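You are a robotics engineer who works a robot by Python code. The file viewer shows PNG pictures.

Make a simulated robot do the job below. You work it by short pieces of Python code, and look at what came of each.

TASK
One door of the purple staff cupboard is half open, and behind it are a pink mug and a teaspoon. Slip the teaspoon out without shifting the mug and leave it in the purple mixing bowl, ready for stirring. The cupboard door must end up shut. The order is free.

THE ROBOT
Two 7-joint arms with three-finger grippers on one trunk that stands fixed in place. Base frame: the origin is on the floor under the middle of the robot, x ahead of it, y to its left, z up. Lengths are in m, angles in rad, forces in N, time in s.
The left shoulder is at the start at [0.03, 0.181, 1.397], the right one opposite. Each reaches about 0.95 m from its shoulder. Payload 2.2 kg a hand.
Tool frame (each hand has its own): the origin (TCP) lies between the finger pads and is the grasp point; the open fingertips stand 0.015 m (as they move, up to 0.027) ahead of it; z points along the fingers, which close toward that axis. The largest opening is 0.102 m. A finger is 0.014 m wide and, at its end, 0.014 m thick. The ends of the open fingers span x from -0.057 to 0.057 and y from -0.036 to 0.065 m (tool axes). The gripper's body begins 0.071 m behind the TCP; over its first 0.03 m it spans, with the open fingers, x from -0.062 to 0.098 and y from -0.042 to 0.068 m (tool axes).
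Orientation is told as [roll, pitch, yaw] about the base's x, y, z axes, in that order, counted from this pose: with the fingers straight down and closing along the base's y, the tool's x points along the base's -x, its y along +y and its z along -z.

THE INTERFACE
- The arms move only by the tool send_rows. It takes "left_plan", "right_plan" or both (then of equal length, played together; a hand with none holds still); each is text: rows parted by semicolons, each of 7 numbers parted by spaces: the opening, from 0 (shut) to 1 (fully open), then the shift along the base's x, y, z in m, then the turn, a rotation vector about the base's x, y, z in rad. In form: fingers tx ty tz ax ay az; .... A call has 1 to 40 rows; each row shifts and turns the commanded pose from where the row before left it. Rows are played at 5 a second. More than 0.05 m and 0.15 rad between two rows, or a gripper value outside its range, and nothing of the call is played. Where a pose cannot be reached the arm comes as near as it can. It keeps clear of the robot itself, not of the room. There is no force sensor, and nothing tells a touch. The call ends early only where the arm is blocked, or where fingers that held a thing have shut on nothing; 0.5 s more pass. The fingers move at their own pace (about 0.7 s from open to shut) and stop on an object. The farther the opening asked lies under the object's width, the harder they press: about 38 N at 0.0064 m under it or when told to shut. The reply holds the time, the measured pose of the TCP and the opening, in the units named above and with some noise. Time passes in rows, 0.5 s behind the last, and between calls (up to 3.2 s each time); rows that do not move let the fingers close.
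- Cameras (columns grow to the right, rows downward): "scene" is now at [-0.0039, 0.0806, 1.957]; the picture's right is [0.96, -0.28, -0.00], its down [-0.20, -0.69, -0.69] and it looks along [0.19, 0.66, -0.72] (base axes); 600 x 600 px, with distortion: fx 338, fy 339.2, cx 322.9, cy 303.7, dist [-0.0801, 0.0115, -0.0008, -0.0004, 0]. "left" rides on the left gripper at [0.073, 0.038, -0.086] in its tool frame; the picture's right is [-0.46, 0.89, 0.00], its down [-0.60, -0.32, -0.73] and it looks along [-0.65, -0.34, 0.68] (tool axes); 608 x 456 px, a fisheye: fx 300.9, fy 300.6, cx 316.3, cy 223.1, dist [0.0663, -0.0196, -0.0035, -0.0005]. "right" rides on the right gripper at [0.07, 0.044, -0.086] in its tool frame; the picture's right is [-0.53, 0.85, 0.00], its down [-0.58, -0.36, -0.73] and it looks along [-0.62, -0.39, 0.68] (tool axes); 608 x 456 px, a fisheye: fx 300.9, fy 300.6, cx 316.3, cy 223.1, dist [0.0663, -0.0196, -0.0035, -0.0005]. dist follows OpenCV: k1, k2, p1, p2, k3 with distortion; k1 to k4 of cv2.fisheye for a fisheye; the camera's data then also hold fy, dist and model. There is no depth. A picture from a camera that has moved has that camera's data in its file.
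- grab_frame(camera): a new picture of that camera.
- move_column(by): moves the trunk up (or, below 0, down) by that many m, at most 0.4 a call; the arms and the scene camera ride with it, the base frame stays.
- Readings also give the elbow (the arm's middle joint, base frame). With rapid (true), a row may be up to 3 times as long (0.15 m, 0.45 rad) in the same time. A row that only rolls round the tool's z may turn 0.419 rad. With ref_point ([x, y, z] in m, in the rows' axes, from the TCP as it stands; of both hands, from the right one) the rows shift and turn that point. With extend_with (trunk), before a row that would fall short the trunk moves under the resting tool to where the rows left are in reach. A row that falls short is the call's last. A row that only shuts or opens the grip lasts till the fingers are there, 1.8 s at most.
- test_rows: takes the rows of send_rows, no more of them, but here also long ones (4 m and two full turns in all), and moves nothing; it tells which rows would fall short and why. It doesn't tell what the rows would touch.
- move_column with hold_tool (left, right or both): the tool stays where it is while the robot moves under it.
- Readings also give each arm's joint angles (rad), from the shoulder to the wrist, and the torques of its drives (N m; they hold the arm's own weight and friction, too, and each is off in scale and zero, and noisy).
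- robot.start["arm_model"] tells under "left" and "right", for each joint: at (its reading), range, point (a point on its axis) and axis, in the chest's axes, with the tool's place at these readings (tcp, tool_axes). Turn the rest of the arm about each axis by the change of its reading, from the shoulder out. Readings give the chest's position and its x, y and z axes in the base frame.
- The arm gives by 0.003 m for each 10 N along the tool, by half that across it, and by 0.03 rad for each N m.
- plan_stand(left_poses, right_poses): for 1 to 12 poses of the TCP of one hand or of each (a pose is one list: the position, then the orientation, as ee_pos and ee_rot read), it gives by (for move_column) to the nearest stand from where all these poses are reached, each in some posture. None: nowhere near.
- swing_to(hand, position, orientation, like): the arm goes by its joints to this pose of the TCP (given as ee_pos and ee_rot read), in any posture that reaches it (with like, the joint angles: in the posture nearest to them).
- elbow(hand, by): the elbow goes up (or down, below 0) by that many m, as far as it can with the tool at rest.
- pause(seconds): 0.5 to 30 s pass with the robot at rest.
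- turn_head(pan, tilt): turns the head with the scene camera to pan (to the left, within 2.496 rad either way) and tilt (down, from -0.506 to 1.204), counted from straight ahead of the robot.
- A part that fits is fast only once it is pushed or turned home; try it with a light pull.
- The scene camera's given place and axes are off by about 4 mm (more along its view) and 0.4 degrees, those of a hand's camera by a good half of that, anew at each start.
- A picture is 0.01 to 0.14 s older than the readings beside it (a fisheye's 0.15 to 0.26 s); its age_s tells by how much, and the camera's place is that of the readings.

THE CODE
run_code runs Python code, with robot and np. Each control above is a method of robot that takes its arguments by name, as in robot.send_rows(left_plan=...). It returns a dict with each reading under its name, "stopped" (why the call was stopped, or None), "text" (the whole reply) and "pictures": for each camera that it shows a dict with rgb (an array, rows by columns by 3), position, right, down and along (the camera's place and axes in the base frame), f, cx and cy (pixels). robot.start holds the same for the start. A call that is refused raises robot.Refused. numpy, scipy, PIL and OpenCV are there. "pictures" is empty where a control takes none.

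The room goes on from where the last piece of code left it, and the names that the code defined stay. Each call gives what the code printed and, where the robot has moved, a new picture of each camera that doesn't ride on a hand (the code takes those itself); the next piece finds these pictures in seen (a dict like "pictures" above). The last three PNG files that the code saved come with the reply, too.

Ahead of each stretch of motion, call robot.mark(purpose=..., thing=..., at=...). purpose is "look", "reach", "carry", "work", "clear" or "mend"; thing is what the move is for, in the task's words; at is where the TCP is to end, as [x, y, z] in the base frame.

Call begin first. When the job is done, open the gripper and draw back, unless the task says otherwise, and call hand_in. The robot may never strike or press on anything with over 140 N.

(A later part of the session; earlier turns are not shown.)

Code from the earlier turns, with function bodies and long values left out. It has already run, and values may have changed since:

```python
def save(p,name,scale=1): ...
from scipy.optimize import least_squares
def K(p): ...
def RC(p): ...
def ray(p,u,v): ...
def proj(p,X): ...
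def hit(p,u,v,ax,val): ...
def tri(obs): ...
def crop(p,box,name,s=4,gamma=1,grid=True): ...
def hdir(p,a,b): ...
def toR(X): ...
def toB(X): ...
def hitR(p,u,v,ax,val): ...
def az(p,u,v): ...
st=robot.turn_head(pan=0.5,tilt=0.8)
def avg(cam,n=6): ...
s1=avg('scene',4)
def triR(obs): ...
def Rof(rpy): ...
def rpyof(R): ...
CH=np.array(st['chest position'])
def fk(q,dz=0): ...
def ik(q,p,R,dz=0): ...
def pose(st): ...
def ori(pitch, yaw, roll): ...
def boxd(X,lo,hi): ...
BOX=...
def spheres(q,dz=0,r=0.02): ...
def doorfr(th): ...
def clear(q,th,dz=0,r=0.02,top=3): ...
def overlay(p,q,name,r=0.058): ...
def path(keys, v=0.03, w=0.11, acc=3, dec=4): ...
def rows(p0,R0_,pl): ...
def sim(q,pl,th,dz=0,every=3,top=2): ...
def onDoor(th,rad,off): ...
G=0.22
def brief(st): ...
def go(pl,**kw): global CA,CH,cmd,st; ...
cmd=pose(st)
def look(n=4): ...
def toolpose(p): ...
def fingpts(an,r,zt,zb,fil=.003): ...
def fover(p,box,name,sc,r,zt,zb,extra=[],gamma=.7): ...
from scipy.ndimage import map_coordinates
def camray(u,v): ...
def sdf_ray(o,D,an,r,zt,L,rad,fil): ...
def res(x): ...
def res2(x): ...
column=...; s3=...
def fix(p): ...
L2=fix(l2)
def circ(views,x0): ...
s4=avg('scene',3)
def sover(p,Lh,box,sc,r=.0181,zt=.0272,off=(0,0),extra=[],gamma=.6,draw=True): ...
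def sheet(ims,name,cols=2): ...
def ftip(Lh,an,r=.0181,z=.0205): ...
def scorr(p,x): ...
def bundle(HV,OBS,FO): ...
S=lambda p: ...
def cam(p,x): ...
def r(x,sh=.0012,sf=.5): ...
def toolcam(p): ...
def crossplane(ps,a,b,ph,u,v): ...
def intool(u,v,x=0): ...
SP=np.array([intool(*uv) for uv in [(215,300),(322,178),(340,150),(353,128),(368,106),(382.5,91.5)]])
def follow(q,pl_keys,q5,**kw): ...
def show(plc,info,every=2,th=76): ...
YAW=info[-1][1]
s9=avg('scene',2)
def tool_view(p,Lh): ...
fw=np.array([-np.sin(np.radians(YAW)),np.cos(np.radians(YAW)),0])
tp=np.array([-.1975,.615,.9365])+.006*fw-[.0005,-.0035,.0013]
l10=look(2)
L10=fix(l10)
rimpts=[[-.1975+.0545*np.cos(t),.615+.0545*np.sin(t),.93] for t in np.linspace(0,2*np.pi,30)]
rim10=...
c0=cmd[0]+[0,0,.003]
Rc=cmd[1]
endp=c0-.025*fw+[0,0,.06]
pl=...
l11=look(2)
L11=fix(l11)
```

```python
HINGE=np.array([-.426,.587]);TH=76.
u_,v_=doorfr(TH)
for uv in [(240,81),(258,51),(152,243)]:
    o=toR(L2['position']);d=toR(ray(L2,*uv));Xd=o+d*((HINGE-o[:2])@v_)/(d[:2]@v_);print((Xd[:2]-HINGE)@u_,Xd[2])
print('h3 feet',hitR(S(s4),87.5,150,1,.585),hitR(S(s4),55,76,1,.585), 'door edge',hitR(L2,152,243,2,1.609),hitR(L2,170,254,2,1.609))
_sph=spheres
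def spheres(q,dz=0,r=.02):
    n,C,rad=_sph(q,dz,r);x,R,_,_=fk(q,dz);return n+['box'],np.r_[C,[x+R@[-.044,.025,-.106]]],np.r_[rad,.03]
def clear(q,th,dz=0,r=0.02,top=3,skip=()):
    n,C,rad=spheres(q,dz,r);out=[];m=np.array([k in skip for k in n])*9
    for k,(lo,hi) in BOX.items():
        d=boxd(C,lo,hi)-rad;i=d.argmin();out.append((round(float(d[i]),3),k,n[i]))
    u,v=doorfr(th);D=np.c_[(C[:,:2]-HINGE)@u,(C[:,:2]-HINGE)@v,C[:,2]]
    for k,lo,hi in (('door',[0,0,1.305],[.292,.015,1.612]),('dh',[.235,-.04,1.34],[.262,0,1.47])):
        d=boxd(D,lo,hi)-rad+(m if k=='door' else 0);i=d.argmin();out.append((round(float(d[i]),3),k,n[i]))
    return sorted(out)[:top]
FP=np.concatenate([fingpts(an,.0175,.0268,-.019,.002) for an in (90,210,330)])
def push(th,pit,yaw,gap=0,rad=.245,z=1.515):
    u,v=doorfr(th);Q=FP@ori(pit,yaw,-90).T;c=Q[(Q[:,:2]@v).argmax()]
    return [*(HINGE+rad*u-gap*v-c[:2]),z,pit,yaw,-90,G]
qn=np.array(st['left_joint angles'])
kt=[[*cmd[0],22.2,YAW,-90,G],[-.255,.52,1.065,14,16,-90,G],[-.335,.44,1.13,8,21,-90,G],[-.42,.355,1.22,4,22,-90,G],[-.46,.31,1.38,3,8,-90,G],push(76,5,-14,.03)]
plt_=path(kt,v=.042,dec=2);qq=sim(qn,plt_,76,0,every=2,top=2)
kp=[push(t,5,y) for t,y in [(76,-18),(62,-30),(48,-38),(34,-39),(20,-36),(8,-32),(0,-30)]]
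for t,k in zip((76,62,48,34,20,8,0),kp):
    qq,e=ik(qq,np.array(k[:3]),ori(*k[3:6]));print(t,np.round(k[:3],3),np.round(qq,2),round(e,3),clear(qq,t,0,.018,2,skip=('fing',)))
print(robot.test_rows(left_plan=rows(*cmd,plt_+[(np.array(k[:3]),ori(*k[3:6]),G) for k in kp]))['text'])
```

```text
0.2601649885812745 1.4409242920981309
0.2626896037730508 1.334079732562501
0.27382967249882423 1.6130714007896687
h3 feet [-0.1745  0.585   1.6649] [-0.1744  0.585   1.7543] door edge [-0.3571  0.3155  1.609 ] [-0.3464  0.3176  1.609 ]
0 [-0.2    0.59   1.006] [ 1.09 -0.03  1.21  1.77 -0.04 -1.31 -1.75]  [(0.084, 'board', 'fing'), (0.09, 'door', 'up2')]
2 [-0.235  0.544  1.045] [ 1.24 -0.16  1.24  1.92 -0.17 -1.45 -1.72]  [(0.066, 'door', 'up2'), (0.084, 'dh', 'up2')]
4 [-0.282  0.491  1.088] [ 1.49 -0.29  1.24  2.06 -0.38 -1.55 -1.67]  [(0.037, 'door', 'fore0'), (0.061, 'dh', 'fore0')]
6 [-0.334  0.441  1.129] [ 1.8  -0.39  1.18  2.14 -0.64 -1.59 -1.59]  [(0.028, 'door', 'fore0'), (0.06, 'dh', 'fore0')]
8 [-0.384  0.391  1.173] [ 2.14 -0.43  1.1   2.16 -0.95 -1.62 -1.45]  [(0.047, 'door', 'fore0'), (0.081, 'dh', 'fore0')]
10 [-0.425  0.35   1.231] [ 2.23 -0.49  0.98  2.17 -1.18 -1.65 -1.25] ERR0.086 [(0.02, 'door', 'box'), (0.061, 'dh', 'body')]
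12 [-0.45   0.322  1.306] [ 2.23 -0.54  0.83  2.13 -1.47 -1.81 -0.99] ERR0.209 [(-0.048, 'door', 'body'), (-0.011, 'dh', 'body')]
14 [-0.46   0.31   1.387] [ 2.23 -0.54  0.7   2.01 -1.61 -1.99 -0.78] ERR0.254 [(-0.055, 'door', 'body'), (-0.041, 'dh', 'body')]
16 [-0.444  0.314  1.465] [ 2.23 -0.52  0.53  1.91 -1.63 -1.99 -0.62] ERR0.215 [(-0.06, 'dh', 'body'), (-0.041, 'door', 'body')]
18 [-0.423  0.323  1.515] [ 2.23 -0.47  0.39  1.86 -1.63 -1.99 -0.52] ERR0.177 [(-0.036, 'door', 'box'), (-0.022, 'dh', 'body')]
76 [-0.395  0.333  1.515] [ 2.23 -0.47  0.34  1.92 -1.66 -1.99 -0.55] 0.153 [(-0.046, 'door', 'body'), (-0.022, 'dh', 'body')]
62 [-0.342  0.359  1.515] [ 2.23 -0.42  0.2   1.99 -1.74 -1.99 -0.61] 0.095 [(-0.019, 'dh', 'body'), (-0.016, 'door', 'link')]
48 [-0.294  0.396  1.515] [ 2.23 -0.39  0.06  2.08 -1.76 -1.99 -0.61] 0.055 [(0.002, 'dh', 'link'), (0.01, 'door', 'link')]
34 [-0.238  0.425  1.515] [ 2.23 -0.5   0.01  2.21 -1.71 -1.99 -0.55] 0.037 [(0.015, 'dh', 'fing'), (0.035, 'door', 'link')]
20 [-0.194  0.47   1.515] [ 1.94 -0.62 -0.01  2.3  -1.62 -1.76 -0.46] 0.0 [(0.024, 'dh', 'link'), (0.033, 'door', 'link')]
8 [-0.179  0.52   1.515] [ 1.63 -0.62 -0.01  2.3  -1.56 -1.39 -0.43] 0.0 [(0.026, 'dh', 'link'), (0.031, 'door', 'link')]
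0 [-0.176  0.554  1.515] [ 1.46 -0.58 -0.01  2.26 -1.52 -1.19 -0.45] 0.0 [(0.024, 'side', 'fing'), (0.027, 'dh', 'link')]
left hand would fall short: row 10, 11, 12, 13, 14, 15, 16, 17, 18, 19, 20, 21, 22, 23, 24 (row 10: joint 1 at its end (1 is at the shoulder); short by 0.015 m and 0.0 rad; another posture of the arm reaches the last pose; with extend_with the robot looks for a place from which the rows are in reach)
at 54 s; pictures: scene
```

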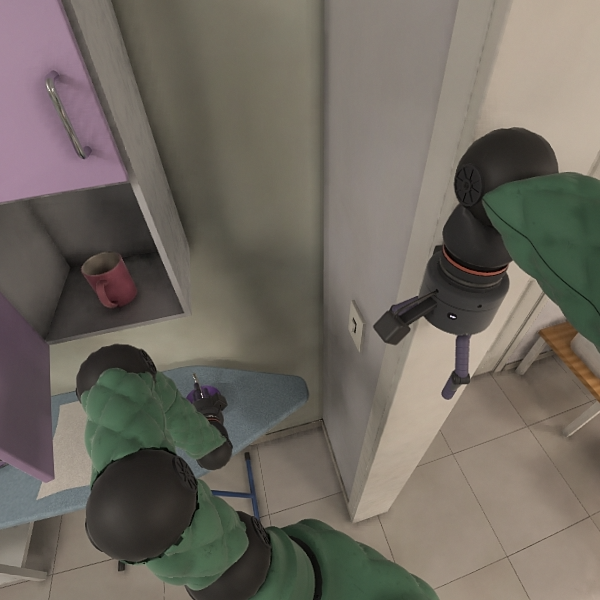

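```python
def plan_up(q,keys,n5,**kw):
    pl=path(keys,**kw);pf,info=follow(q,keys,([0,1],[0,0]),**kw);out=[]
    for (p,R,g),(pit,yaw,_) in zip(pl,info):
        y0=np.degrees(np.arctan2(-R[0,2],R[1,2]));w=np.clip((p[2]-n5[0])/(n5[1]-n5[0]),0,1)
        out.append((p,ori(pit,y0 if w>=1 else (1-w)*yaw+w*y0,-90),g))
    return out
RAD=.175
kt=[[*cmd[0],22.2,YAW,-90,G,.04],[-.203,.535,1.13,40,9,-90,G,.045],[-.225,.505,1.31,58,0,-90,G,.045],[-.262,.485,1.52,61,-8,-90,G,.045],[-.315,.458,1.645,61,-18,-90,G,.035],[-.378,.437,1.664,61,-28,-90,G,.035],[-.432,.412,1.645,61,-36,-90,G,.03],push(76,61,-40,.02,RAD,1.59)+[.02]]
plt_=plan_up(qn,kt,(1.3,1.45),dec=2);qq=sim(qn,plt_,76,0,every=1,top=2)
TS=(76,62,48,34,20,8,0)
kp=[push(t,p_,y,0,RAD,1.583) for t,p_,y in zip(TS,(61,60,58,56,53,51,50),(-40,-38,-33,-26,-18,-11,-7))]
for t,k in zip(TS,kp):
    qq,e=ik(qq,np.array(k[:3]),ori(*k[3:6]));print(t,np.round(k[:3],3),np.round(qq,2),round(e,3),clear(qq,t,0,.018,3,skip=('fing',)))
print(robot.test_rows(left_plan=rows(*cmd,plt_+[(np.array(k[:3]),ori(*k[3:6]),G) for k in kp]))['text'])
```

```text
0 [-0.195  0.593  1.009] [ 1.05 -0.05  1.18  1.81 -0.   -1.24 -1.76]  [(0.086, 'board', 'fing'), (0.094, 'door', 'up2')]
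1 [-0.196  0.578  1.032] [ 1.06 -0.16  1.12  1.93 -0.   -1.14 -1.76]  [(0.089, 'door', 'up2'), (0.106, 'dh', 'up2')]
2 [-0.198  0.558  1.069] [ 1.06 -0.32  1.01  2.11 -0.   -0.96 -1.77]  [(0.087, 'door', 'up2'), (0.111, 'dh', 'fore0')]
3 [-0.201  0.541  1.11 ] [ 1.06 -0.47  0.86  2.25 -0.   -0.71 -1.78]  [(0.093, 'door', 'fore0'), (0.116, 'dh', 'fore0')]
4 [-0.205  0.53   1.152] [ 1.06 -0.58  0.69  2.33 -0.   -0.42 -1.8 ]  [(0.094, 'door', 'cam'), (0.105, 'floor', 'box')]
5 [-0.21   0.521  1.196] [ 1.06 -0.65  0.53  2.35 -0.   -0.11 -1.82]  [(0.073, 'door', 'cam'), (0.089, 'floor', 'link')]
6 [-0.215  0.514  1.239] [ 1.06 -0.69  0.4   2.32 -0.    0.18 -1.85]  [(0.066, 'door', 'cam'), (0.069, 'floor', 'link')]
7 [-0.221  0.508  1.283] [ 1.06 -0.7   0.31  2.26 -0.    0.41 -1.88]  [(0.06, 'door', 'cam'), (0.061, 'floor', 'fing')]
8 [-0.227  0.503  1.326] [ 1.07 -0.71  0.23  2.19  0.01  0.59 -1.91]  [(0.053, 'door', 'cam'), (0.06, 'floor', 'fing')]
9 [-0.234  0.499  1.37 ] [ 1.08 -0.71  0.17  2.11  0.04  0.75 -1.96]  [(0.047, 'door', 'cam'), (0.073, 'floor', 'fing')]
10 [-0.24   0.495  1.414] [ 1.1  -0.69  0.11  2.02  0.06  0.91 -2.02]  [(0.04, 'door', 'cam'), (0.102, 'floor', 'fing')]
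11 [-0.248  0.492  1.457] [ 1.14 -0.65  0.06  1.91  0.11  1.05 -2.1 ]  [(0.033, 'door', 'cam'), (0.083, 'upper', 'cam')]
12 [-0.257  0.487  1.501] [ 1.19 -0.61  0.01  1.79  0.15  1.2  -2.17]  [(0.024, 'door', 'cam'), (0.071, 'upper', 'cam')]
13 [-0.268  0.482  1.543] [ 1.28 -0.55 -0.04  1.67  0.22  1.34 -2.27]  [(0.027, 'door', 'cam'), (0.073, 'h3', 'box')]
14 [-0.28   0.475  1.583] [ 1.4  -0.48 -0.09  1.53  0.31  1.5  -2.38]  [(0.047, 'door', 'body'), (0.077, 'upper', 'cam')]
15 [-0.294  0.468  1.618] [ 1.58 -0.4  -0.13  1.38  0.44  1.66 -2.51]  [(0.046, 'door', 'link'), (0.081, 'upper', 'cam')]
16 [-0.314  0.458  1.645] [ 1.82 -0.3  -0.16  1.22  0.6   1.85 -2.67]  [(0.042, 'door', 'link'), (0.085, 'h2', 'cam')]
17 [-0.344  0.448  1.658] [ 2.03 -0.17 -0.19  1.06  0.74  1.99 -2.82] ERR0.012 [(0.023, 'door', 'fing'), (0.067, 'h2', 'cam')]
18 [-0.377  0.438  1.664] [ 2.17 -0.03 -0.2   0.87  0.86  1.99 -2.91] ERR0.066 [(0.033, 'door', 'fing'), (0.058, 'h2', 'cam')]
19 [-0.408  0.426  1.659] [ 2.23  0.11 -0.2   0.69  0.95  1.99 -2.95] ERR0.103 [(0.052, 'door', 'fore0'), (0.059, 'h2', 'fing')]
20 [-0.432  0.412  1.646] [ 2.23  0.18 -0.2   0.63  0.98  1.99 -2.98] ERR0.117 [(0.029, 'door', 'fore0'), (0.049, 'h2', 'fing')]
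21 [-0.431  0.4    1.621] [ 2.23  0.01 -0.05  0.83  0.9   1.99 -2.98] ERR0.108 [(0.05, 'door', 'fore0'), (0.075, 'h2', 'fing')]
22 [-0.429  0.394  1.6  ] [ 2.23 -0.23  0.43  0.6   0.88  1.99 -2.98] ERR0.114 [(0.041, 'door', 'fore0'), (0.082, 'h2', 'cam')]
23 [-0.427  0.391  1.59 ] [ 2.23 -0.31  0.74  0.28  0.95  1.99 -2.98] ERR0.121 [(0.02, 'door', 'fore0'), (0.076, 'h2', 'cam')]
76 [-0.408  0.396  1.583] [ 2.23 -0.42  0.88  0.25  0.93  1.99 -2.98] 0.117 [(0.028, 'door', 'fore0'), (0.076, 'h2', 'cam'), (0.105, 'left', 'fing')]
62 [-0.367  0.408  1.583] [ 2.22 -0.62  0.97  0.39  0.89  1.99 -2.98] 0.099 [(0.037, 'door', 'link'), (0.081, 'h2', 'cam'), (0.113, 'upper', 'cam')]
48 [-0.329  0.429  1.583] [ 2.07 -0.76  0.92  0.64  0.81  1.99 -2.98] 0.029 [(0.014, 'door', 'link'), (0.081, 'h2', 'cam'), (0.098, 'upper', 'cam')]
34 [-0.297  0.459  1.583] [ 1.85 -0.88  0.96  0.71  0.72  1.87 -2.8 ] 0.0 [(0.012, 'door', 'link'), (0.081, 'upper', 'cam'), (0.094, 'dh', 'fing')]
20 [-0.273  0.494  1.583] [ 1.52 -0.96  1.    0.76  0.54  1.63 -2.5 ] 0.0 [(0.014, 'door', 'link'), (0.063, 'upper', 'cam'), (0.078, 'ceil', 'fing')]
8 [-0.259  0.528  1.583] [ 1.21 -0.97  1.02  0.77  0.28  1.44 -2.19] 0.0 [(0.016, 'door', 'link'), (0.035, 'upper', 'link'), (0.045, 'ceil', 'fing')]
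0 [-0.254  0.552  1.583] [ 1.05 -0.94  1.02  0.75  0.13  1.36 -2.03] 0.0 [(0.011, 'upper', 'link'), (0.016, 'door', 'link'), (0.02, 'h3', 'box')]
left hand would fall short: row 18, 19, 20, 21, 23 (row 18: joint 6 at its end (1 is at the shoulder); short by 0.009 m and 0.017 rad; another posture of the arm reaches the last pose; with extend_with the robot looks for a place from which the rows are in reach)
at 54 s; pictures: scene
```

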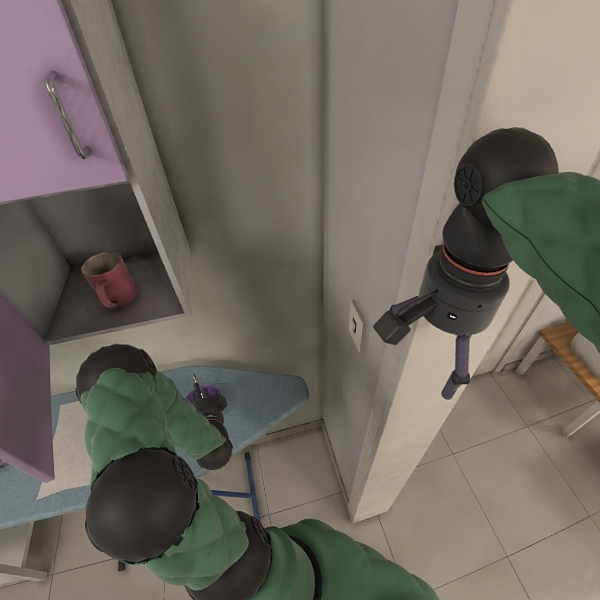

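```python
CHs=CH.copy();CH=CH+[0,0,.12];c1=cmd[0]+[0,0,.12]
RAD=.19
def mk(c1,qn):
    kt=[[*c1,22.2,YAW,-90,G,.04],[-.203,.52,1.24,42,9,-90,G,.045],[-.228,.485,1.39,65,2,-90,G,.045],[-.265,.465,1.55,76,2,-90,G,.045],[-.315,.44,1.645,80,0,-90,G,.035],[-.375,.42,1.66,82,-3,-90,G,.035],[-.425,.402,1.645,82,-6,-90,G,.028],push(76,82,-8,.022,RAD,1.605)+[.02]]
    return plan_up(qn,kt,(1.42,1.55),dec=2),kt
plt_,kt=mk(c1,qn);qq=sim(qn,plt_,76,0,every=1,top=2)
kp=[push(t,p_,y,0,RAD,z) for t,p_,y,z in zip(TS,(82,78,72,65,57,52,50),(-8,-10,-10,-8,-5,-2,0),(1.602,1.6,1.597,1.592,1.587,1.583,1.582))]
for t,k in zip(TS,kp):
    qq,e=ik(qq,np.array(k[:3]),ori(*k[3:6]));print(t,np.round(k[:3],3),np.round(qq,2),round(e,3),clear(qq,t,0,.018,3,skip=('fing',)))
CH=CHs
```

```text
0 [-0.194  0.591  1.128] [ 1.06 -0.05  1.18  1.81 -0.   -1.25 -1.76]  [(0.094, 'door', 'up2'), (0.107, 'floor', 'box')]
1 [-0.195  0.574  1.149] [ 1.06 -0.16  1.14  1.93  0.   -1.16 -1.76]  [(0.089, 'door', 'up2'), (0.097, 'floor', 'box')]
2 [-0.198  0.549  1.183] [ 1.07 -0.32  1.03  2.12  0.   -0.98 -1.77]  [(0.089, 'door', 'fore0'), (0.089, 'floor', 'link')]
3 [-0.201  0.528  1.221] [ 1.08 -0.47  0.87  2.27 -0.   -0.72 -1.78]  [(0.073, 'floor', 'link'), (0.083, 'door', 'cam')]
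4 [-0.205  0.514  1.259] [ 1.08 -0.57  0.69  2.36 -0.   -0.42 -1.8 ]  [(0.066, 'floor', 'fing'), (0.076, 'door', 'cam')]
5 [-0.21   0.504  1.293] [ 1.09 -0.63  0.54  2.38 -0.   -0.13 -1.83]  [(0.061, 'floor', 'fing'), (0.069, 'door', 'cam')]
6 [-0.216  0.496  1.328] [ 1.09 -0.66  0.42  2.35 -0.    0.15 -1.86]  [(0.062, 'door', 'cam'), (0.067, 'floor', 'fing')]
7 [-0.224  0.489  1.368] [ 1.1  -0.67  0.32  2.29 -0.    0.43 -1.91]  [(0.055, 'door', 'cam'), (0.082, 'floor', 'fing')]
8 [-0.232  0.482  1.411] [ 1.11 -0.66  0.23  2.2  -0.    0.67 -1.97]  [(0.048, 'door', 'cam'), (0.11, 'floor', 'fing')]
9 [-0.241  0.477  1.455] [ 1.11 -0.64  0.16  2.11 -0.02  0.88 -1.98]  [(0.041, 'door', 'cam'), (0.085, 'upper', 'cam')]
10 [-0.25   0.472  1.498] [ 1.1  -0.61  0.1   2.01 -0.05  1.05 -1.95]  [(0.031, 'door', 'cam'), (0.061, 'h3', 'box')]
11 [-0.262  0.467  1.54 ] [ 1.1  -0.57  0.05  1.9  -0.08  1.21 -1.89]  [(0.028, 'door', 'cam'), (0.051, 'h3', 'box')]
12 [-0.276  0.459  1.581] [ 1.14 -0.53 -0.    1.79 -0.07  1.36 -1.92]  [(0.053, 'door', 'cam'), (0.059, 'h3', 'box')]
13 [-0.291  0.451  1.617] [ 1.21 -0.48 -0.05  1.68 -0.04  1.49 -2.01]  [(0.049, 'door', 'link'), (0.072, 'h3', 'box')]
14 [-0.313  0.441  1.644] [ 1.34 -0.43 -0.08  1.57  0.02  1.59 -2.14]  [(0.037, 'door', 'fing'), (0.091, 'h2', 'cam')]
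15 [-0.343  0.43   1.655] [ 1.52 -0.37 -0.1   1.49  0.09  1.66 -2.32]  [(0.019, 'door', 'fing'), (0.079, 'h2', 'cam')]
16 [-0.376  0.42   1.66 ] [ 1.69 -0.31 -0.11  1.42  0.16  1.71 -2.5 ]  [(0.022, 'door', 'fing'), (0.076, 'h2', 'cam')]
17 [-0.407  0.409  1.655] [ 1.84 -0.26 -0.1   1.38  0.22  1.72 -2.65]  [(0.019, 'door', 'fing'), (0.084, 'h2', 'cam')]
18 [-0.425  0.402  1.638] [ 1.91 -0.25 -0.08  1.4   0.25  1.69 -2.75]  [(0.025, 'door', 'fing'), (0.088, 'h2', 'cam')]
19 [-0.424  0.402  1.615] [ 1.89 -0.28 -0.06  1.48  0.24  1.62 -2.77]  [(0.023, 'door', 'link'), (0.086, 'h2', 'cam')]
20 [-0.422  0.402  1.605] [ 1.88 -0.29 -0.05  1.51  0.24  1.59 -2.78]  [(0.017, 'door', 'link'), (0.085, 'h2', 'cam')]
76 [-0.401  0.408  1.602] [ 1.81 -0.34 -0.04  1.56  0.21  1.57 -2.71] 0.0 [(-0.003, 'door', 'link'), (0.08, 'h2', 'cam'), (0.112, 'upper', 'cam')]
62 [-0.347  0.394  1.6  ] [ 1.79 -0.5  -0.03  1.72  0.27  1.53 -2.74] 0.0 [(0.004, 'door', 'link'), (0.103, 'dh', 'fing'), (0.107, 'h2', 'cam')]
48 [-0.309  0.418  1.597] [ 1.64 -0.58 -0.02  1.8   0.29  1.43 -2.61] 0.0 [(0.005, 'door', 'link'), (0.101, 'dh', 'fing'), (0.114, 'h2', 'cam')]
34 [-0.277  0.45   1.592] [ 1.43 -0.64 -0.    1.88  0.28  1.26 -2.42] 0.0 [(0.007, 'door', 'link'), (0.096, 'dh', 'fing'), (0.098, 'h3', 'box')]
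20 [-0.252  0.488  1.587] [ 1.22 -0.67  0.03  1.95  0.21  1.03 -2.2 ] 0.0 [(0.012, 'door', 'link'), (0.067, 'h3', 'box'), (0.068, 'upper', 'fing')]
8 [-0.239  0.526  1.583] [ 1.05 -0.65  0.05  1.96  0.08  0.85 -1.98] 0.0 [(0.015, 'door', 'link'), (0.035, 'h3', 'box'), (0.036, 'upper', 'link')]
0 [-0.236  0.552  1.582] [ 0.97 -0.61  0.06  1.94 -0.02  0.78 -1.85] 0.0 [(0.01, 'h3', 'box'), (0.011, 'upper', 'link'), (0.016, 'door', 'link')]
at 54 s; pictures: none, as the robot has not moved
```

```python
RAD=.175
def mk(c1,qn):
    kt=[[*c1,22.2,YAW,-90,G,.04],[-.203,.523,1.24,43,9,-90,G,.045],[-.228,.49,1.39,66,2,-90,G,.045],[-.263,.472,1.55,76,2,-90,G,.045],[-.315,.452,1.648,80,0,-90,G,.035],[-.379,.434,1.664,81,-3,-90,G,.035],[-.429,.417,1.648,81,-6,-90,G,.028],push(76,81,-8,.022,RAD,1.607)+[.02]]
    return plan_up(qn,kt,(1.42,1.55),dec=2),kt
robot.mark(purpose='reach',thing='cupboard door',at=list(toB(push(76,81,-8,.022,RAD,1.607)[:3])))
column(.12)
qn=np.array(st['left_joint angles']);plt_,kt=mk(cmd[0],qn)
kp=[push(t,p_,y,0,RAD,z) for t,p_,y,z in zip(TS,(81,77,72,65,57,51,48),(-8,-10,-10,-9,-7,-5,-4),(1.604,1.601,1.597,1.592,1.587,1.583,1.582))]
tr=robot.test_rows(left_plan=rows(*cmd,plt_+[(np.array(k[:3]),ori(*k[3:6]),G) for k in kp]))['text'];print(tr)
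if 'every row' in tr:
    go(plt_)
    l12=look(2);L12=fix(l12);print(L12['tcp']);crop(l12,(0,0,608,456),'a.png',2,.8)
```

```text
stopped None t 56.5 p [-0.1939  0.5955  1.1187] z [-0.1905  0.9055 -0.3791] w 0.0201
 q [1.072, -0.016, 1.21, 1.763, -0.035, -1.299, -1.754] tq [-2.16, -13.45, -11.06, -2.06, -0.07, -1.49, 0.06] elbow [-0.2074  0.3741  1.5527] chest [0.0022, 0.0023, 1.3982]
 cmd [-0.194   0.5999  1.1182] [-0.481, 0.059]
every row is in reach
stopped None t 61.3 p [-0.4246  0.4122  1.6083] z [ 0.0186  0.1573 -0.9874] w 0.0201
 q [1.888, -0.311, 0.009, 1.45, 0.258, 1.599, -2.775] tq [0.35, -11.13, -11.2, -9.45, 0.31, -0.18, 0.13] elbow [-0.1301  0.2052  1.7659] chest [0.0021, 0.0028, 1.3968]
 err [ 0.0014 -0.0044  0.0013] [0.0023 0.0027 0.003 ] []
[-0.4238  0.4117  1.6087]
at 61 s; pictures: scene, a.png
```

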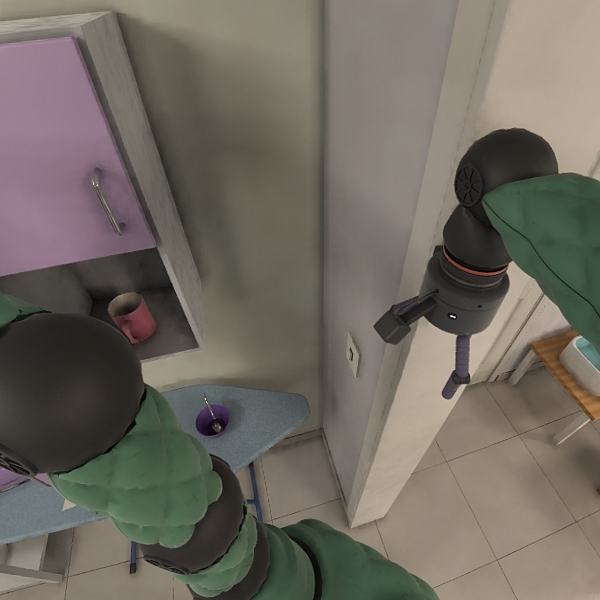

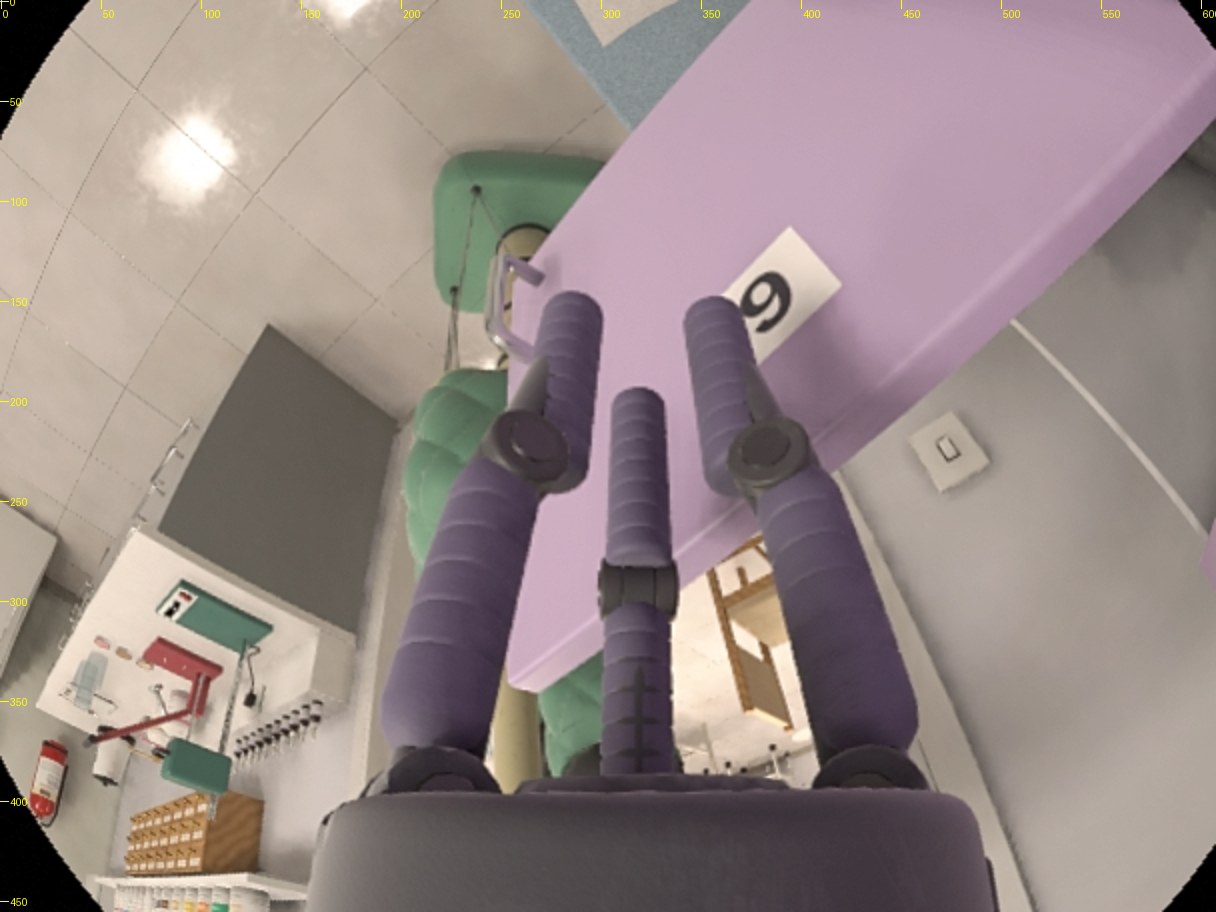

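```python
def push2(th,pit,yaw,gap,z,rad=.175):
    u,v=doorfr(th);R=ori(pit,yaw,-90);Q=FP@R.T;sup=(Q[:,:2]@v).max()
    return [*(HINGE+(rad-.02*R[:2,2]@u)*u-(gap+sup)*v+[0,.004]),z,pit,yaw,-90,G]
kk=[[*cmd[0],81,-8,-90,G,.012]]+[push2(t,p_,y,0,z)+[v] for t,p_,y,z,v in zip((74,62,48,34,20,8,0),(80,77,72,65,57,51,48),(-8,-10,-10,-9,-7,-5,-4),(1.604,1.601,1.597,1.592,1.587,1.583,1.582),(.012,.018,.02,.02,.016,.01,.007))]
plp=path(kk,acc=2,dec=3);print(len(plp),np.round(np.array(kk)[:,:3],3))
robot.mark(purpose='work',thing='cupboard door',at=list(toB(plp[-1][0])))
go(plp)
l13=look(2);L13=fix(l13);s13=avg('scene',3);print(L13['tcp'],'tip b',(L13['tcp']+FP@L13['R'].T)[:,1].max())
crop(l13,(0,0,608,456),'a.png',2,.8);crop(s13,(60,170,240,380),'b.png',5,.8)
```

```text
19 [[-0.426  0.417  1.607]
 [-0.395  0.414  1.604]
 [-0.361  0.424  1.601]
 [-0.326  0.441  1.597]
 [-0.295  0.466  1.592]
 [-0.271  0.499  1.587]
 [-0.257  0.532  1.583]
 [-0.252  0.556  1.582]]
stopped None t 65.3 p [-0.251   0.5489  1.5851] z [ 0.048   0.6651 -0.7452] w 0.0201
 q [1.145, -0.656, 0.14, 1.888, 0.257, 0.81, -2.185] tq [0.02, -4.22, -9.02, -10.53, 0.58, -1.36, 0.11] elbow [-0.1349  0.073   1.7587] chest [0.0002, 0.0005, 1.396]
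 err [ 0.001  -0.0068  0.0031] [-0.0033 -0.0038  0.0022] []
[-0.2495  0.549   1.585 ] tip b 0.5842462768957442
at 65 s; pictures: scene, a.png, b.png
```

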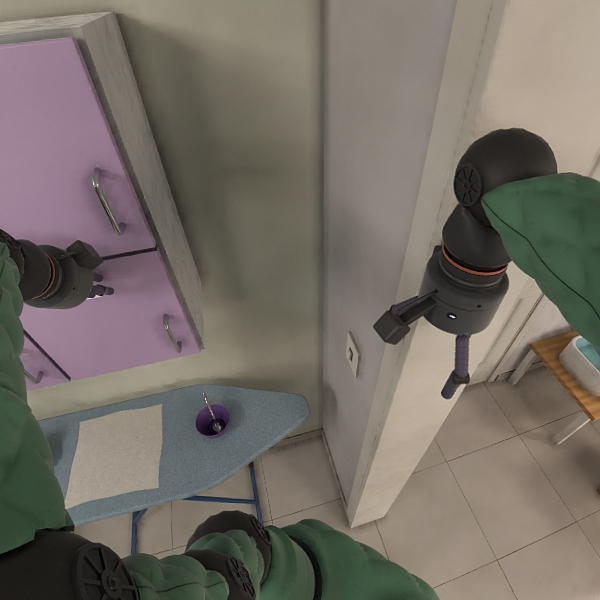

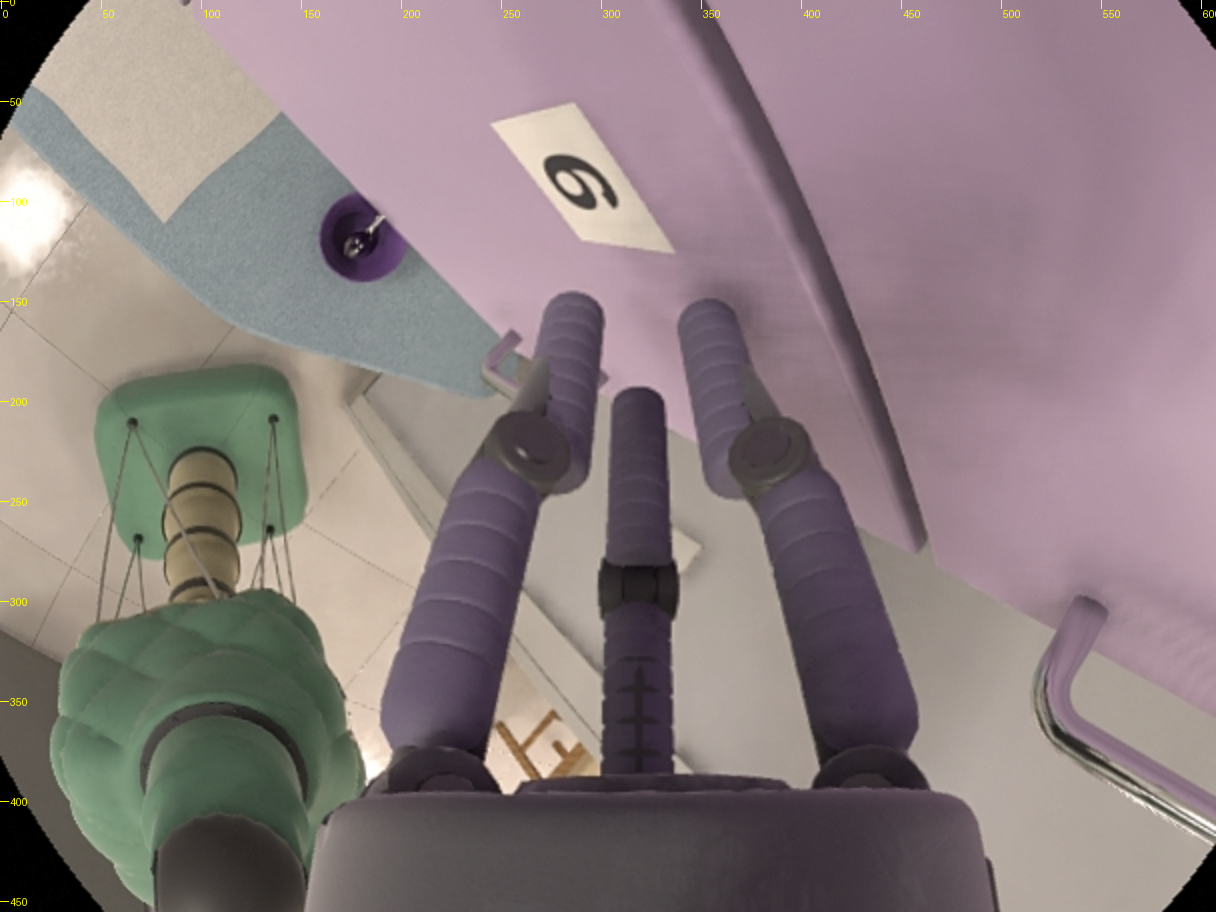

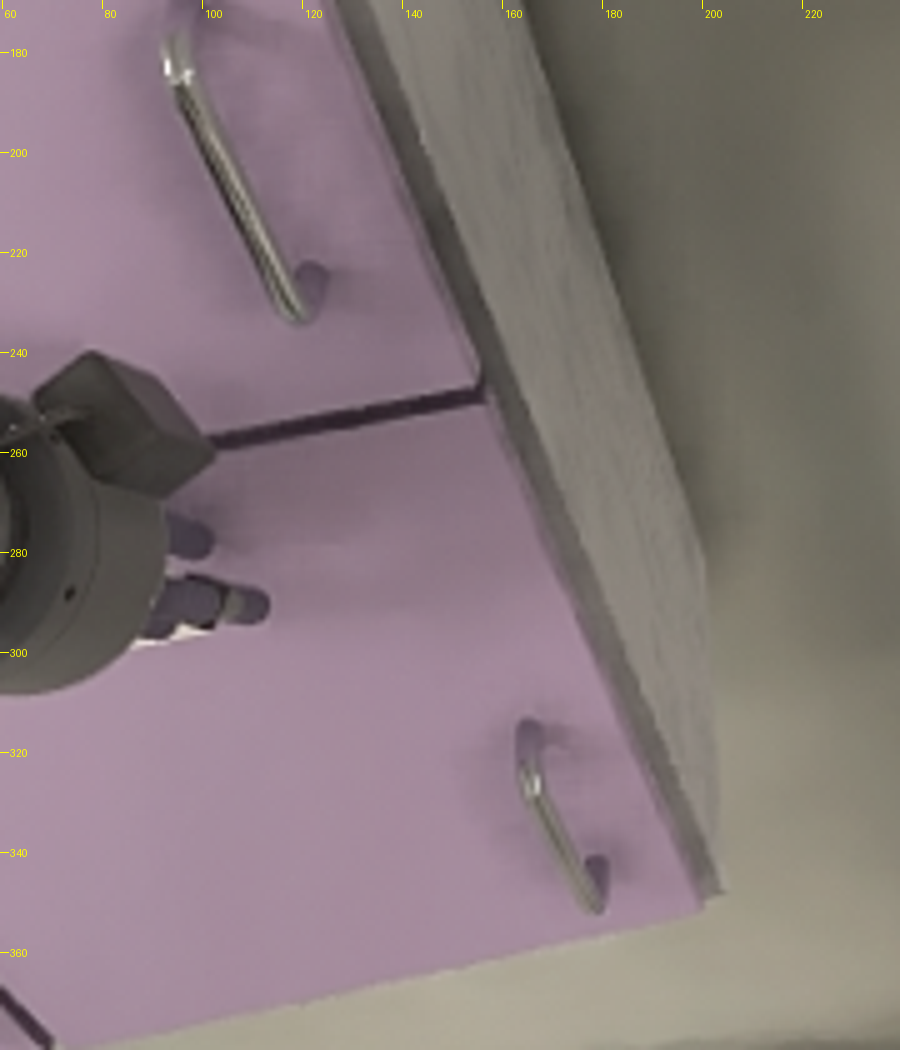

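```python
def edge(p,u0,v0,du,dv,n=8):
    t=np.linspace(-n,n,161);a=p['rgb'].astype(float);ch=(a[...,0]+a[...,2])/2-a[...,1]
    y=map_coordinates(ch,[v0+t*dv,u0+t*du],order=1);m=(y[:20].mean()+y[-20:].mean())/2;i=np.argmax((y-m)*(y[0]-m)<0);return u0+t[i]*du,v0+t[i]*dv
for nm,uvs in (('door6',[(338,215),(343,218),(435,264),(445,269)]),('door3',[(475,285),(490,294),(505,303),(570,330),(590,341)])):
    print(nm,[round(float(hitR(L13,*edge(L13,u,v,0,1),0,-.139)[1]),4) for u,v in uvs])
print('bottom edges 5|6',[np.round(hitR(S(s13),*edge(s13,u,v,0,1,5),2,1.305)[:2],4) for u,v in [(35,388),(48,385),(60,382),(85,376),(120,369),(160,360),(190,353)]])
crop(l13,(400,200,540,330),'a.png',7,.9)
kr=[[*cmd[0],48,-4,-90,G],[-.25,.515,1.585,58,-4,-90,G],[-.24,.45,1.595,76,-4,-90,1]]
plr=path(kr,v=.03);sim(np.array(st['left_joint angles']),plr,0,0,every=1);print(robot.test_rows(left_plan=rows(*cmd,plr))['text'])
```

```text
door6 [0.5871, 0.5871, 0.5857, 0.5858]
door3 [0.5858, 0.5856, 0.5854, 0.5857, 0.5855]
bottom edges 5|6 [array([-0.5129,  0.5845]), array([-0.4845,  0.5864]), array([-0.4579,  0.5866]), array([-0.4022,  0.5869]), array([-0.3236,  0.587 ]), array([-0.2327,  0.5879]), array([-0.1633,  0.5879])]
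0 [-0.252  0.547  1.582] [ 1.13 -0.64  0.14  1.88  0.21  0.83 -2.14]  [(0.007, 'door', 'fing'), (0.016, 'upper', 'link')]
1 [-0.251  0.53   1.584] [ 1.11 -0.64  0.12  1.86  0.14  0.92 -2.09]  [(0.024, 'door', 'fing'), (0.03, 'h3', 'box')]
2 [-0.249  0.506  1.586] [ 1.08 -0.64  0.1   1.84  0.05  1.06 -2.02]  [(0.042, 'h3', 'box'), (0.048, 'door', 'fing')]
3 [-0.246  0.483  1.589] [ 1.04 -0.63  0.07  1.82 -0.03  1.19 -1.95]  [(0.053, 'h3', 'box'), (0.061, 'upper', 'link')]
4 [-0.243  0.466  1.592] [ 1.   -0.62  0.06  1.8  -0.08  1.3  -1.9 ]  [(0.052, 'h3', 'link'), (0.063, 'upper', 'link')]
5 [-0.241  0.455  1.594] [ 0.97 -0.61  0.05  1.79 -0.12  1.36 -1.87]  [(0.048, 'h3', 'link'), (0.062, 'upper', 'link')]
6 [-0.24   0.45   1.595] [ 0.95 -0.61  0.05  1.78 -0.13  1.4  -1.85]  [(0.047, 'h3', 'link'), (0.062, 'upper', 'link')]
every row is in reach
at 65 s; pictures: scene, a.png
```

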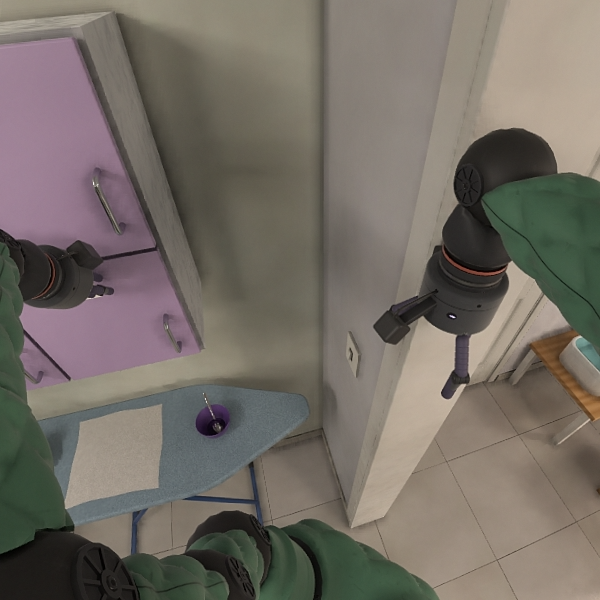

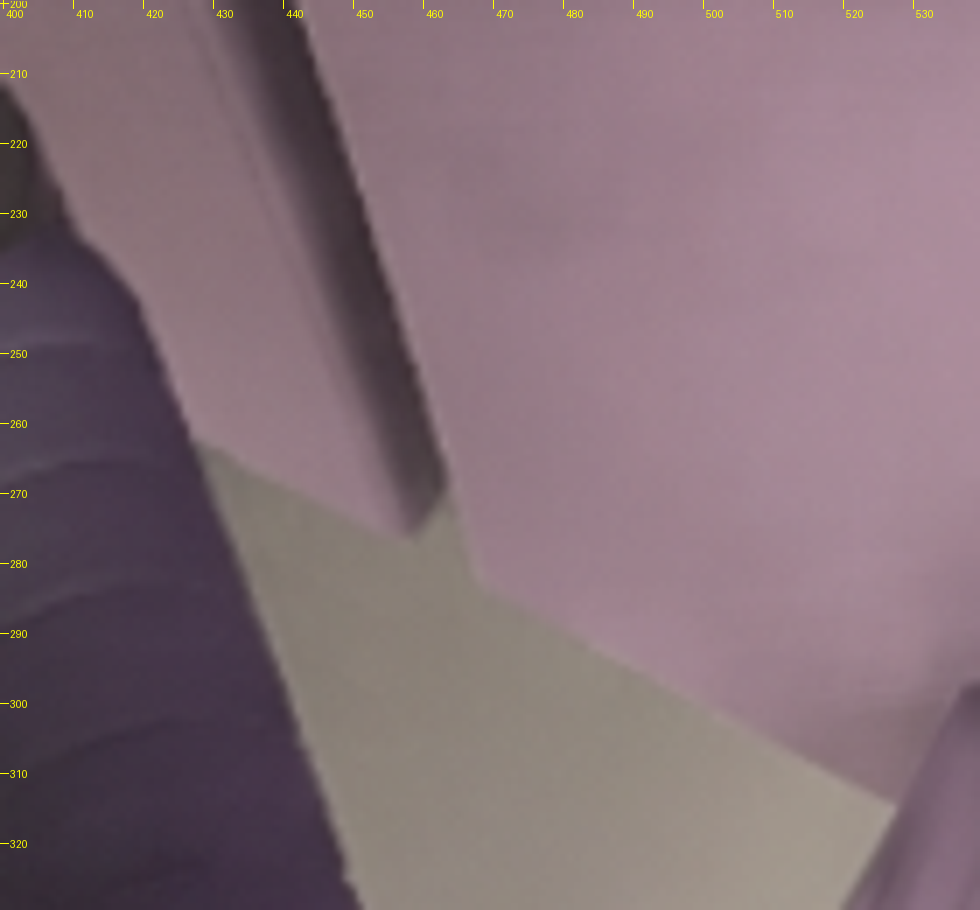

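```python
robot.mark(purpose='clear',thing='cupboard door',at=list(toB(plr[-1][0])))
go(plr)
l14=look(2);L14=fix(l14);s14=avg('scene',4)
print('bottom edges 5|6',[np.round(hitR(S(s14),*edge(s14,u,v,0,1,5),2,1.305)[:2],4) for u,v in [(85,376),(120,369),(160,360),(190,353)]])
for z in (1.5,1.55,1.58,1.6,1.625,1.64):
    uv=proj(L14,toB([-.139,.586,z]))[0];print(z,uv.round(),hitR(L14,*edge(L14,*uv,0,1),0,-.139))
crop(l14,(0,0,608,456),'a.png',2,.8);crop(s14,(60,220,260,460),'b.png',5,.8)
sheet([sover(s1,L14,(180,385,250,455),8,draw=False),sover(s14,L14,(180,385,250,455),8,draw=False),sover(s3,L14,(72,240,142,310),8,draw=False),sover(s9,L14,(72,240,142,310),8,draw=False)],'c.png')
```

```text
stopped None t 67.4 p [-0.2386  0.444   1.5981] z [ 0.0152  0.2421 -0.9701] w 0.0999
 q [0.953, -0.634, 0.045, 1.785, -0.134, 1.414, -1.854] tq [0.59, -4.82, -8.8, -10.0, 0.18, -0.31, 0.12] elbow [-0.164   0.0544  1.7548] chest [0.0013, 0.0009, 1.3949]
 err [ 0.0014 -0.006   0.0031] [0.0007 0.001  0.0032] []
bottom edges 5|6 [array([-0.4019,  0.5877]), array([-0.3234,  0.5872]), array([-0.2327,  0.5885]), array([-0.1634,  0.5883])]
1.5 [493. 125.] [-0.139   0.5815  1.5054]
1.55 [534. 153.] [-0.139   0.5817  1.5544]
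1.58 [562. 175.] [-0.139   0.5819  1.5839]
1.6 [583. 192.] [-0.139   0.5831  1.6026]
1.625 [610. 216.] [-0.139   0.5906  1.621 ]
1.64 [627. 232.] [-0.139   0.5903  1.6363]
at 67 s; pictures: scene, a.png, b.png, c.png
```

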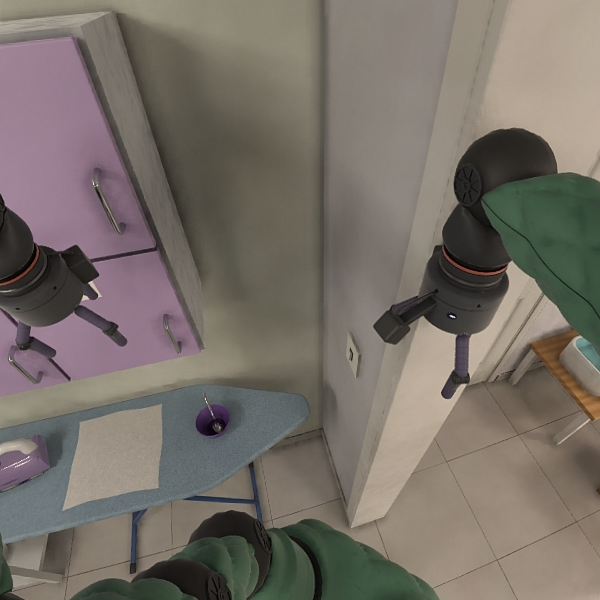

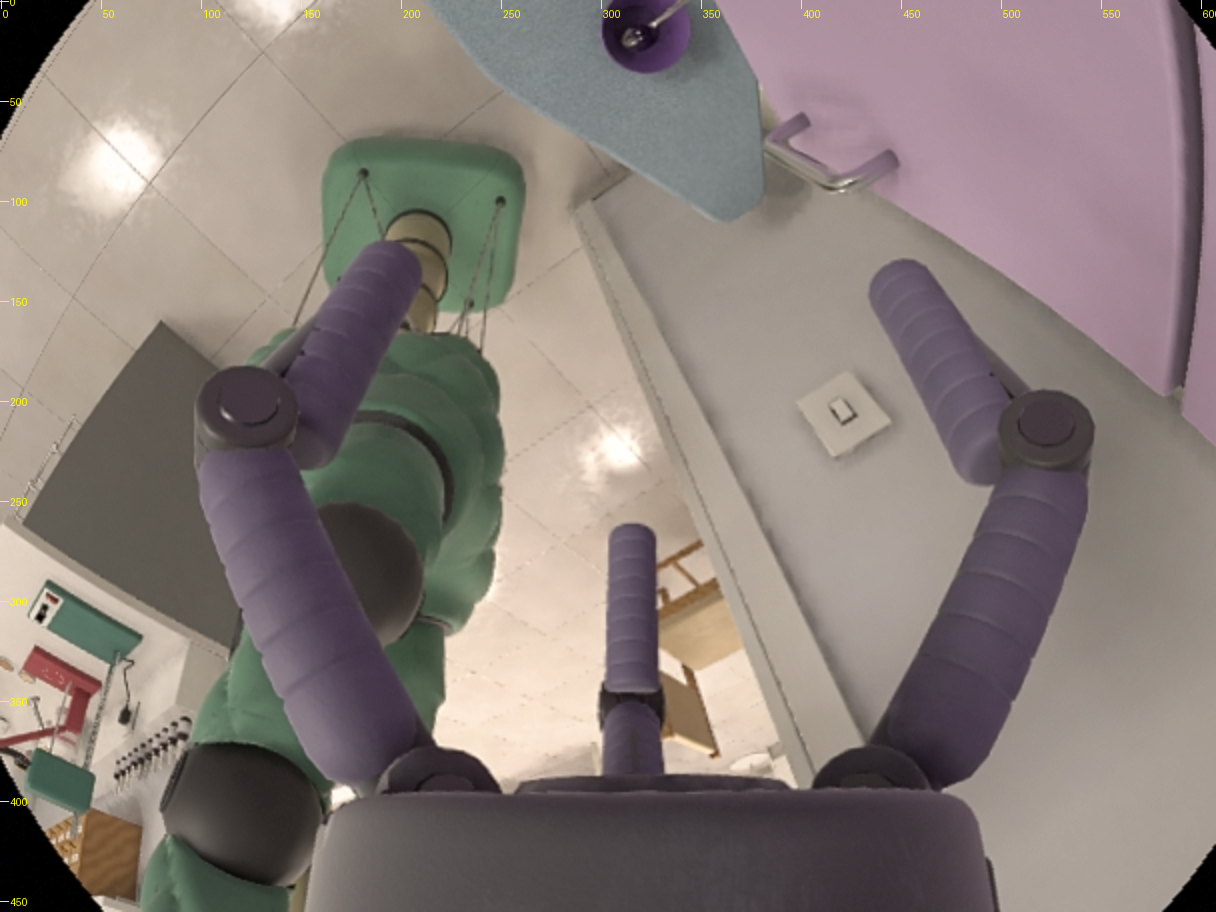

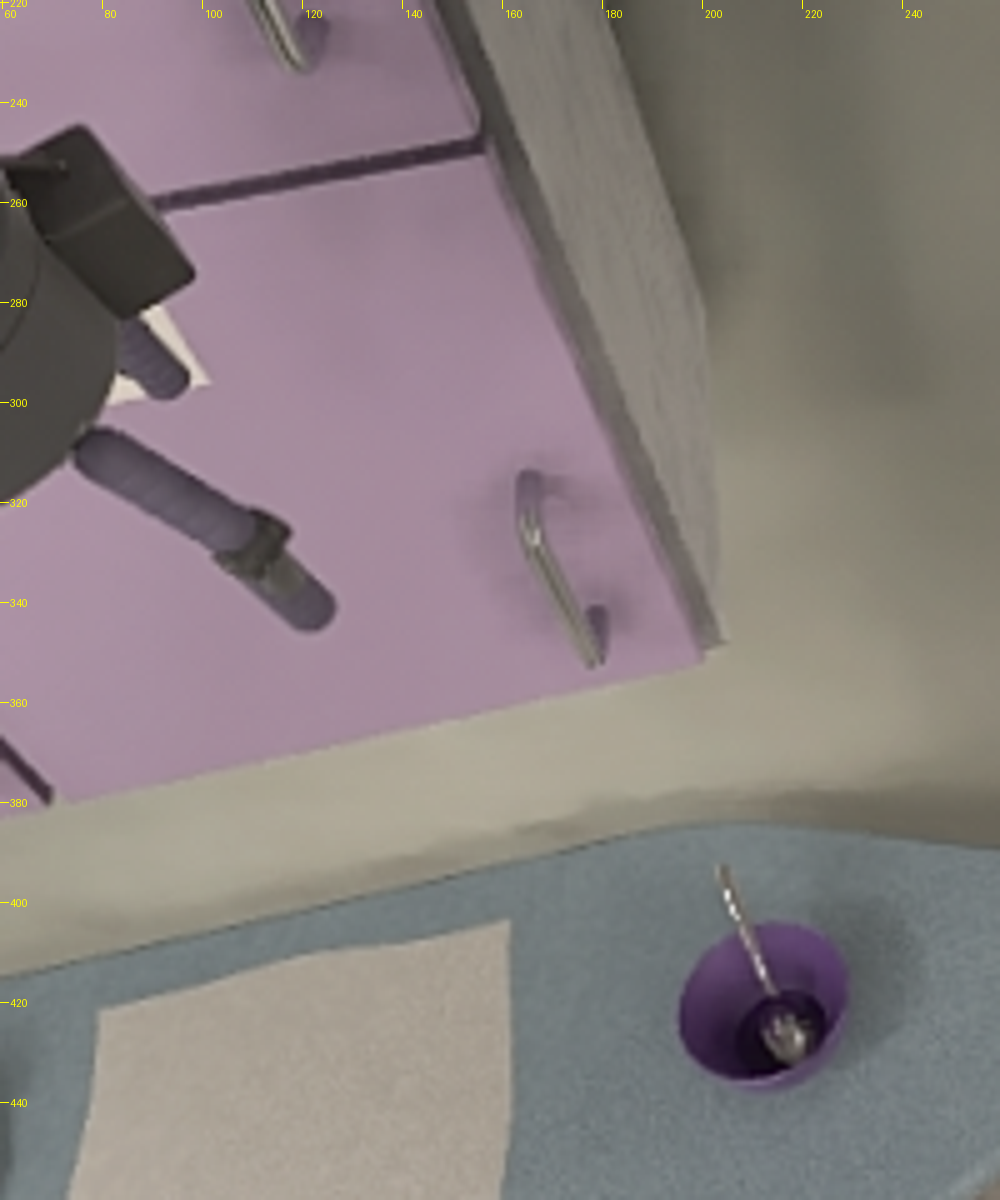

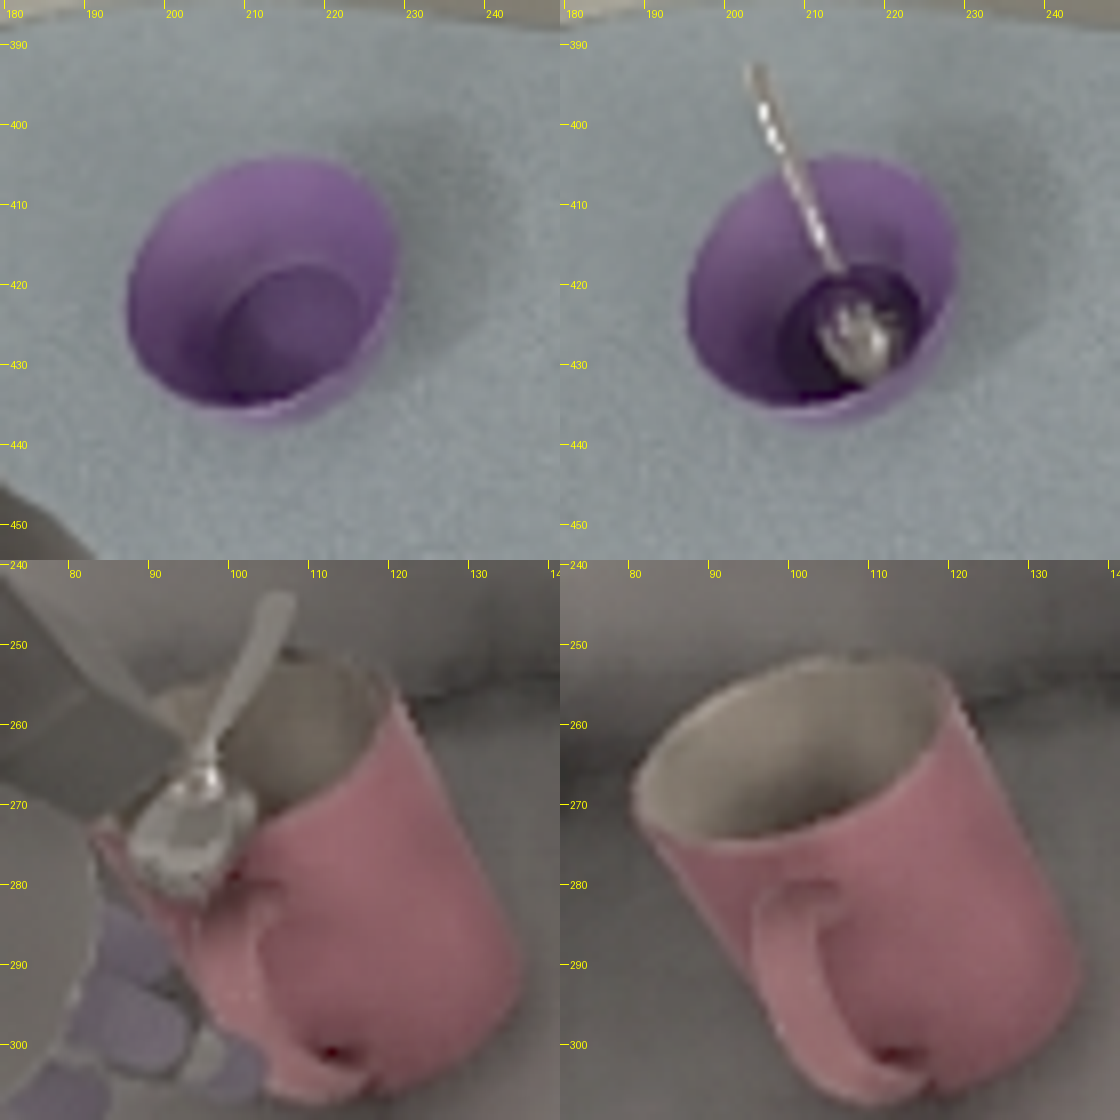

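Request:
hand_in()

```text
Handed in.
```

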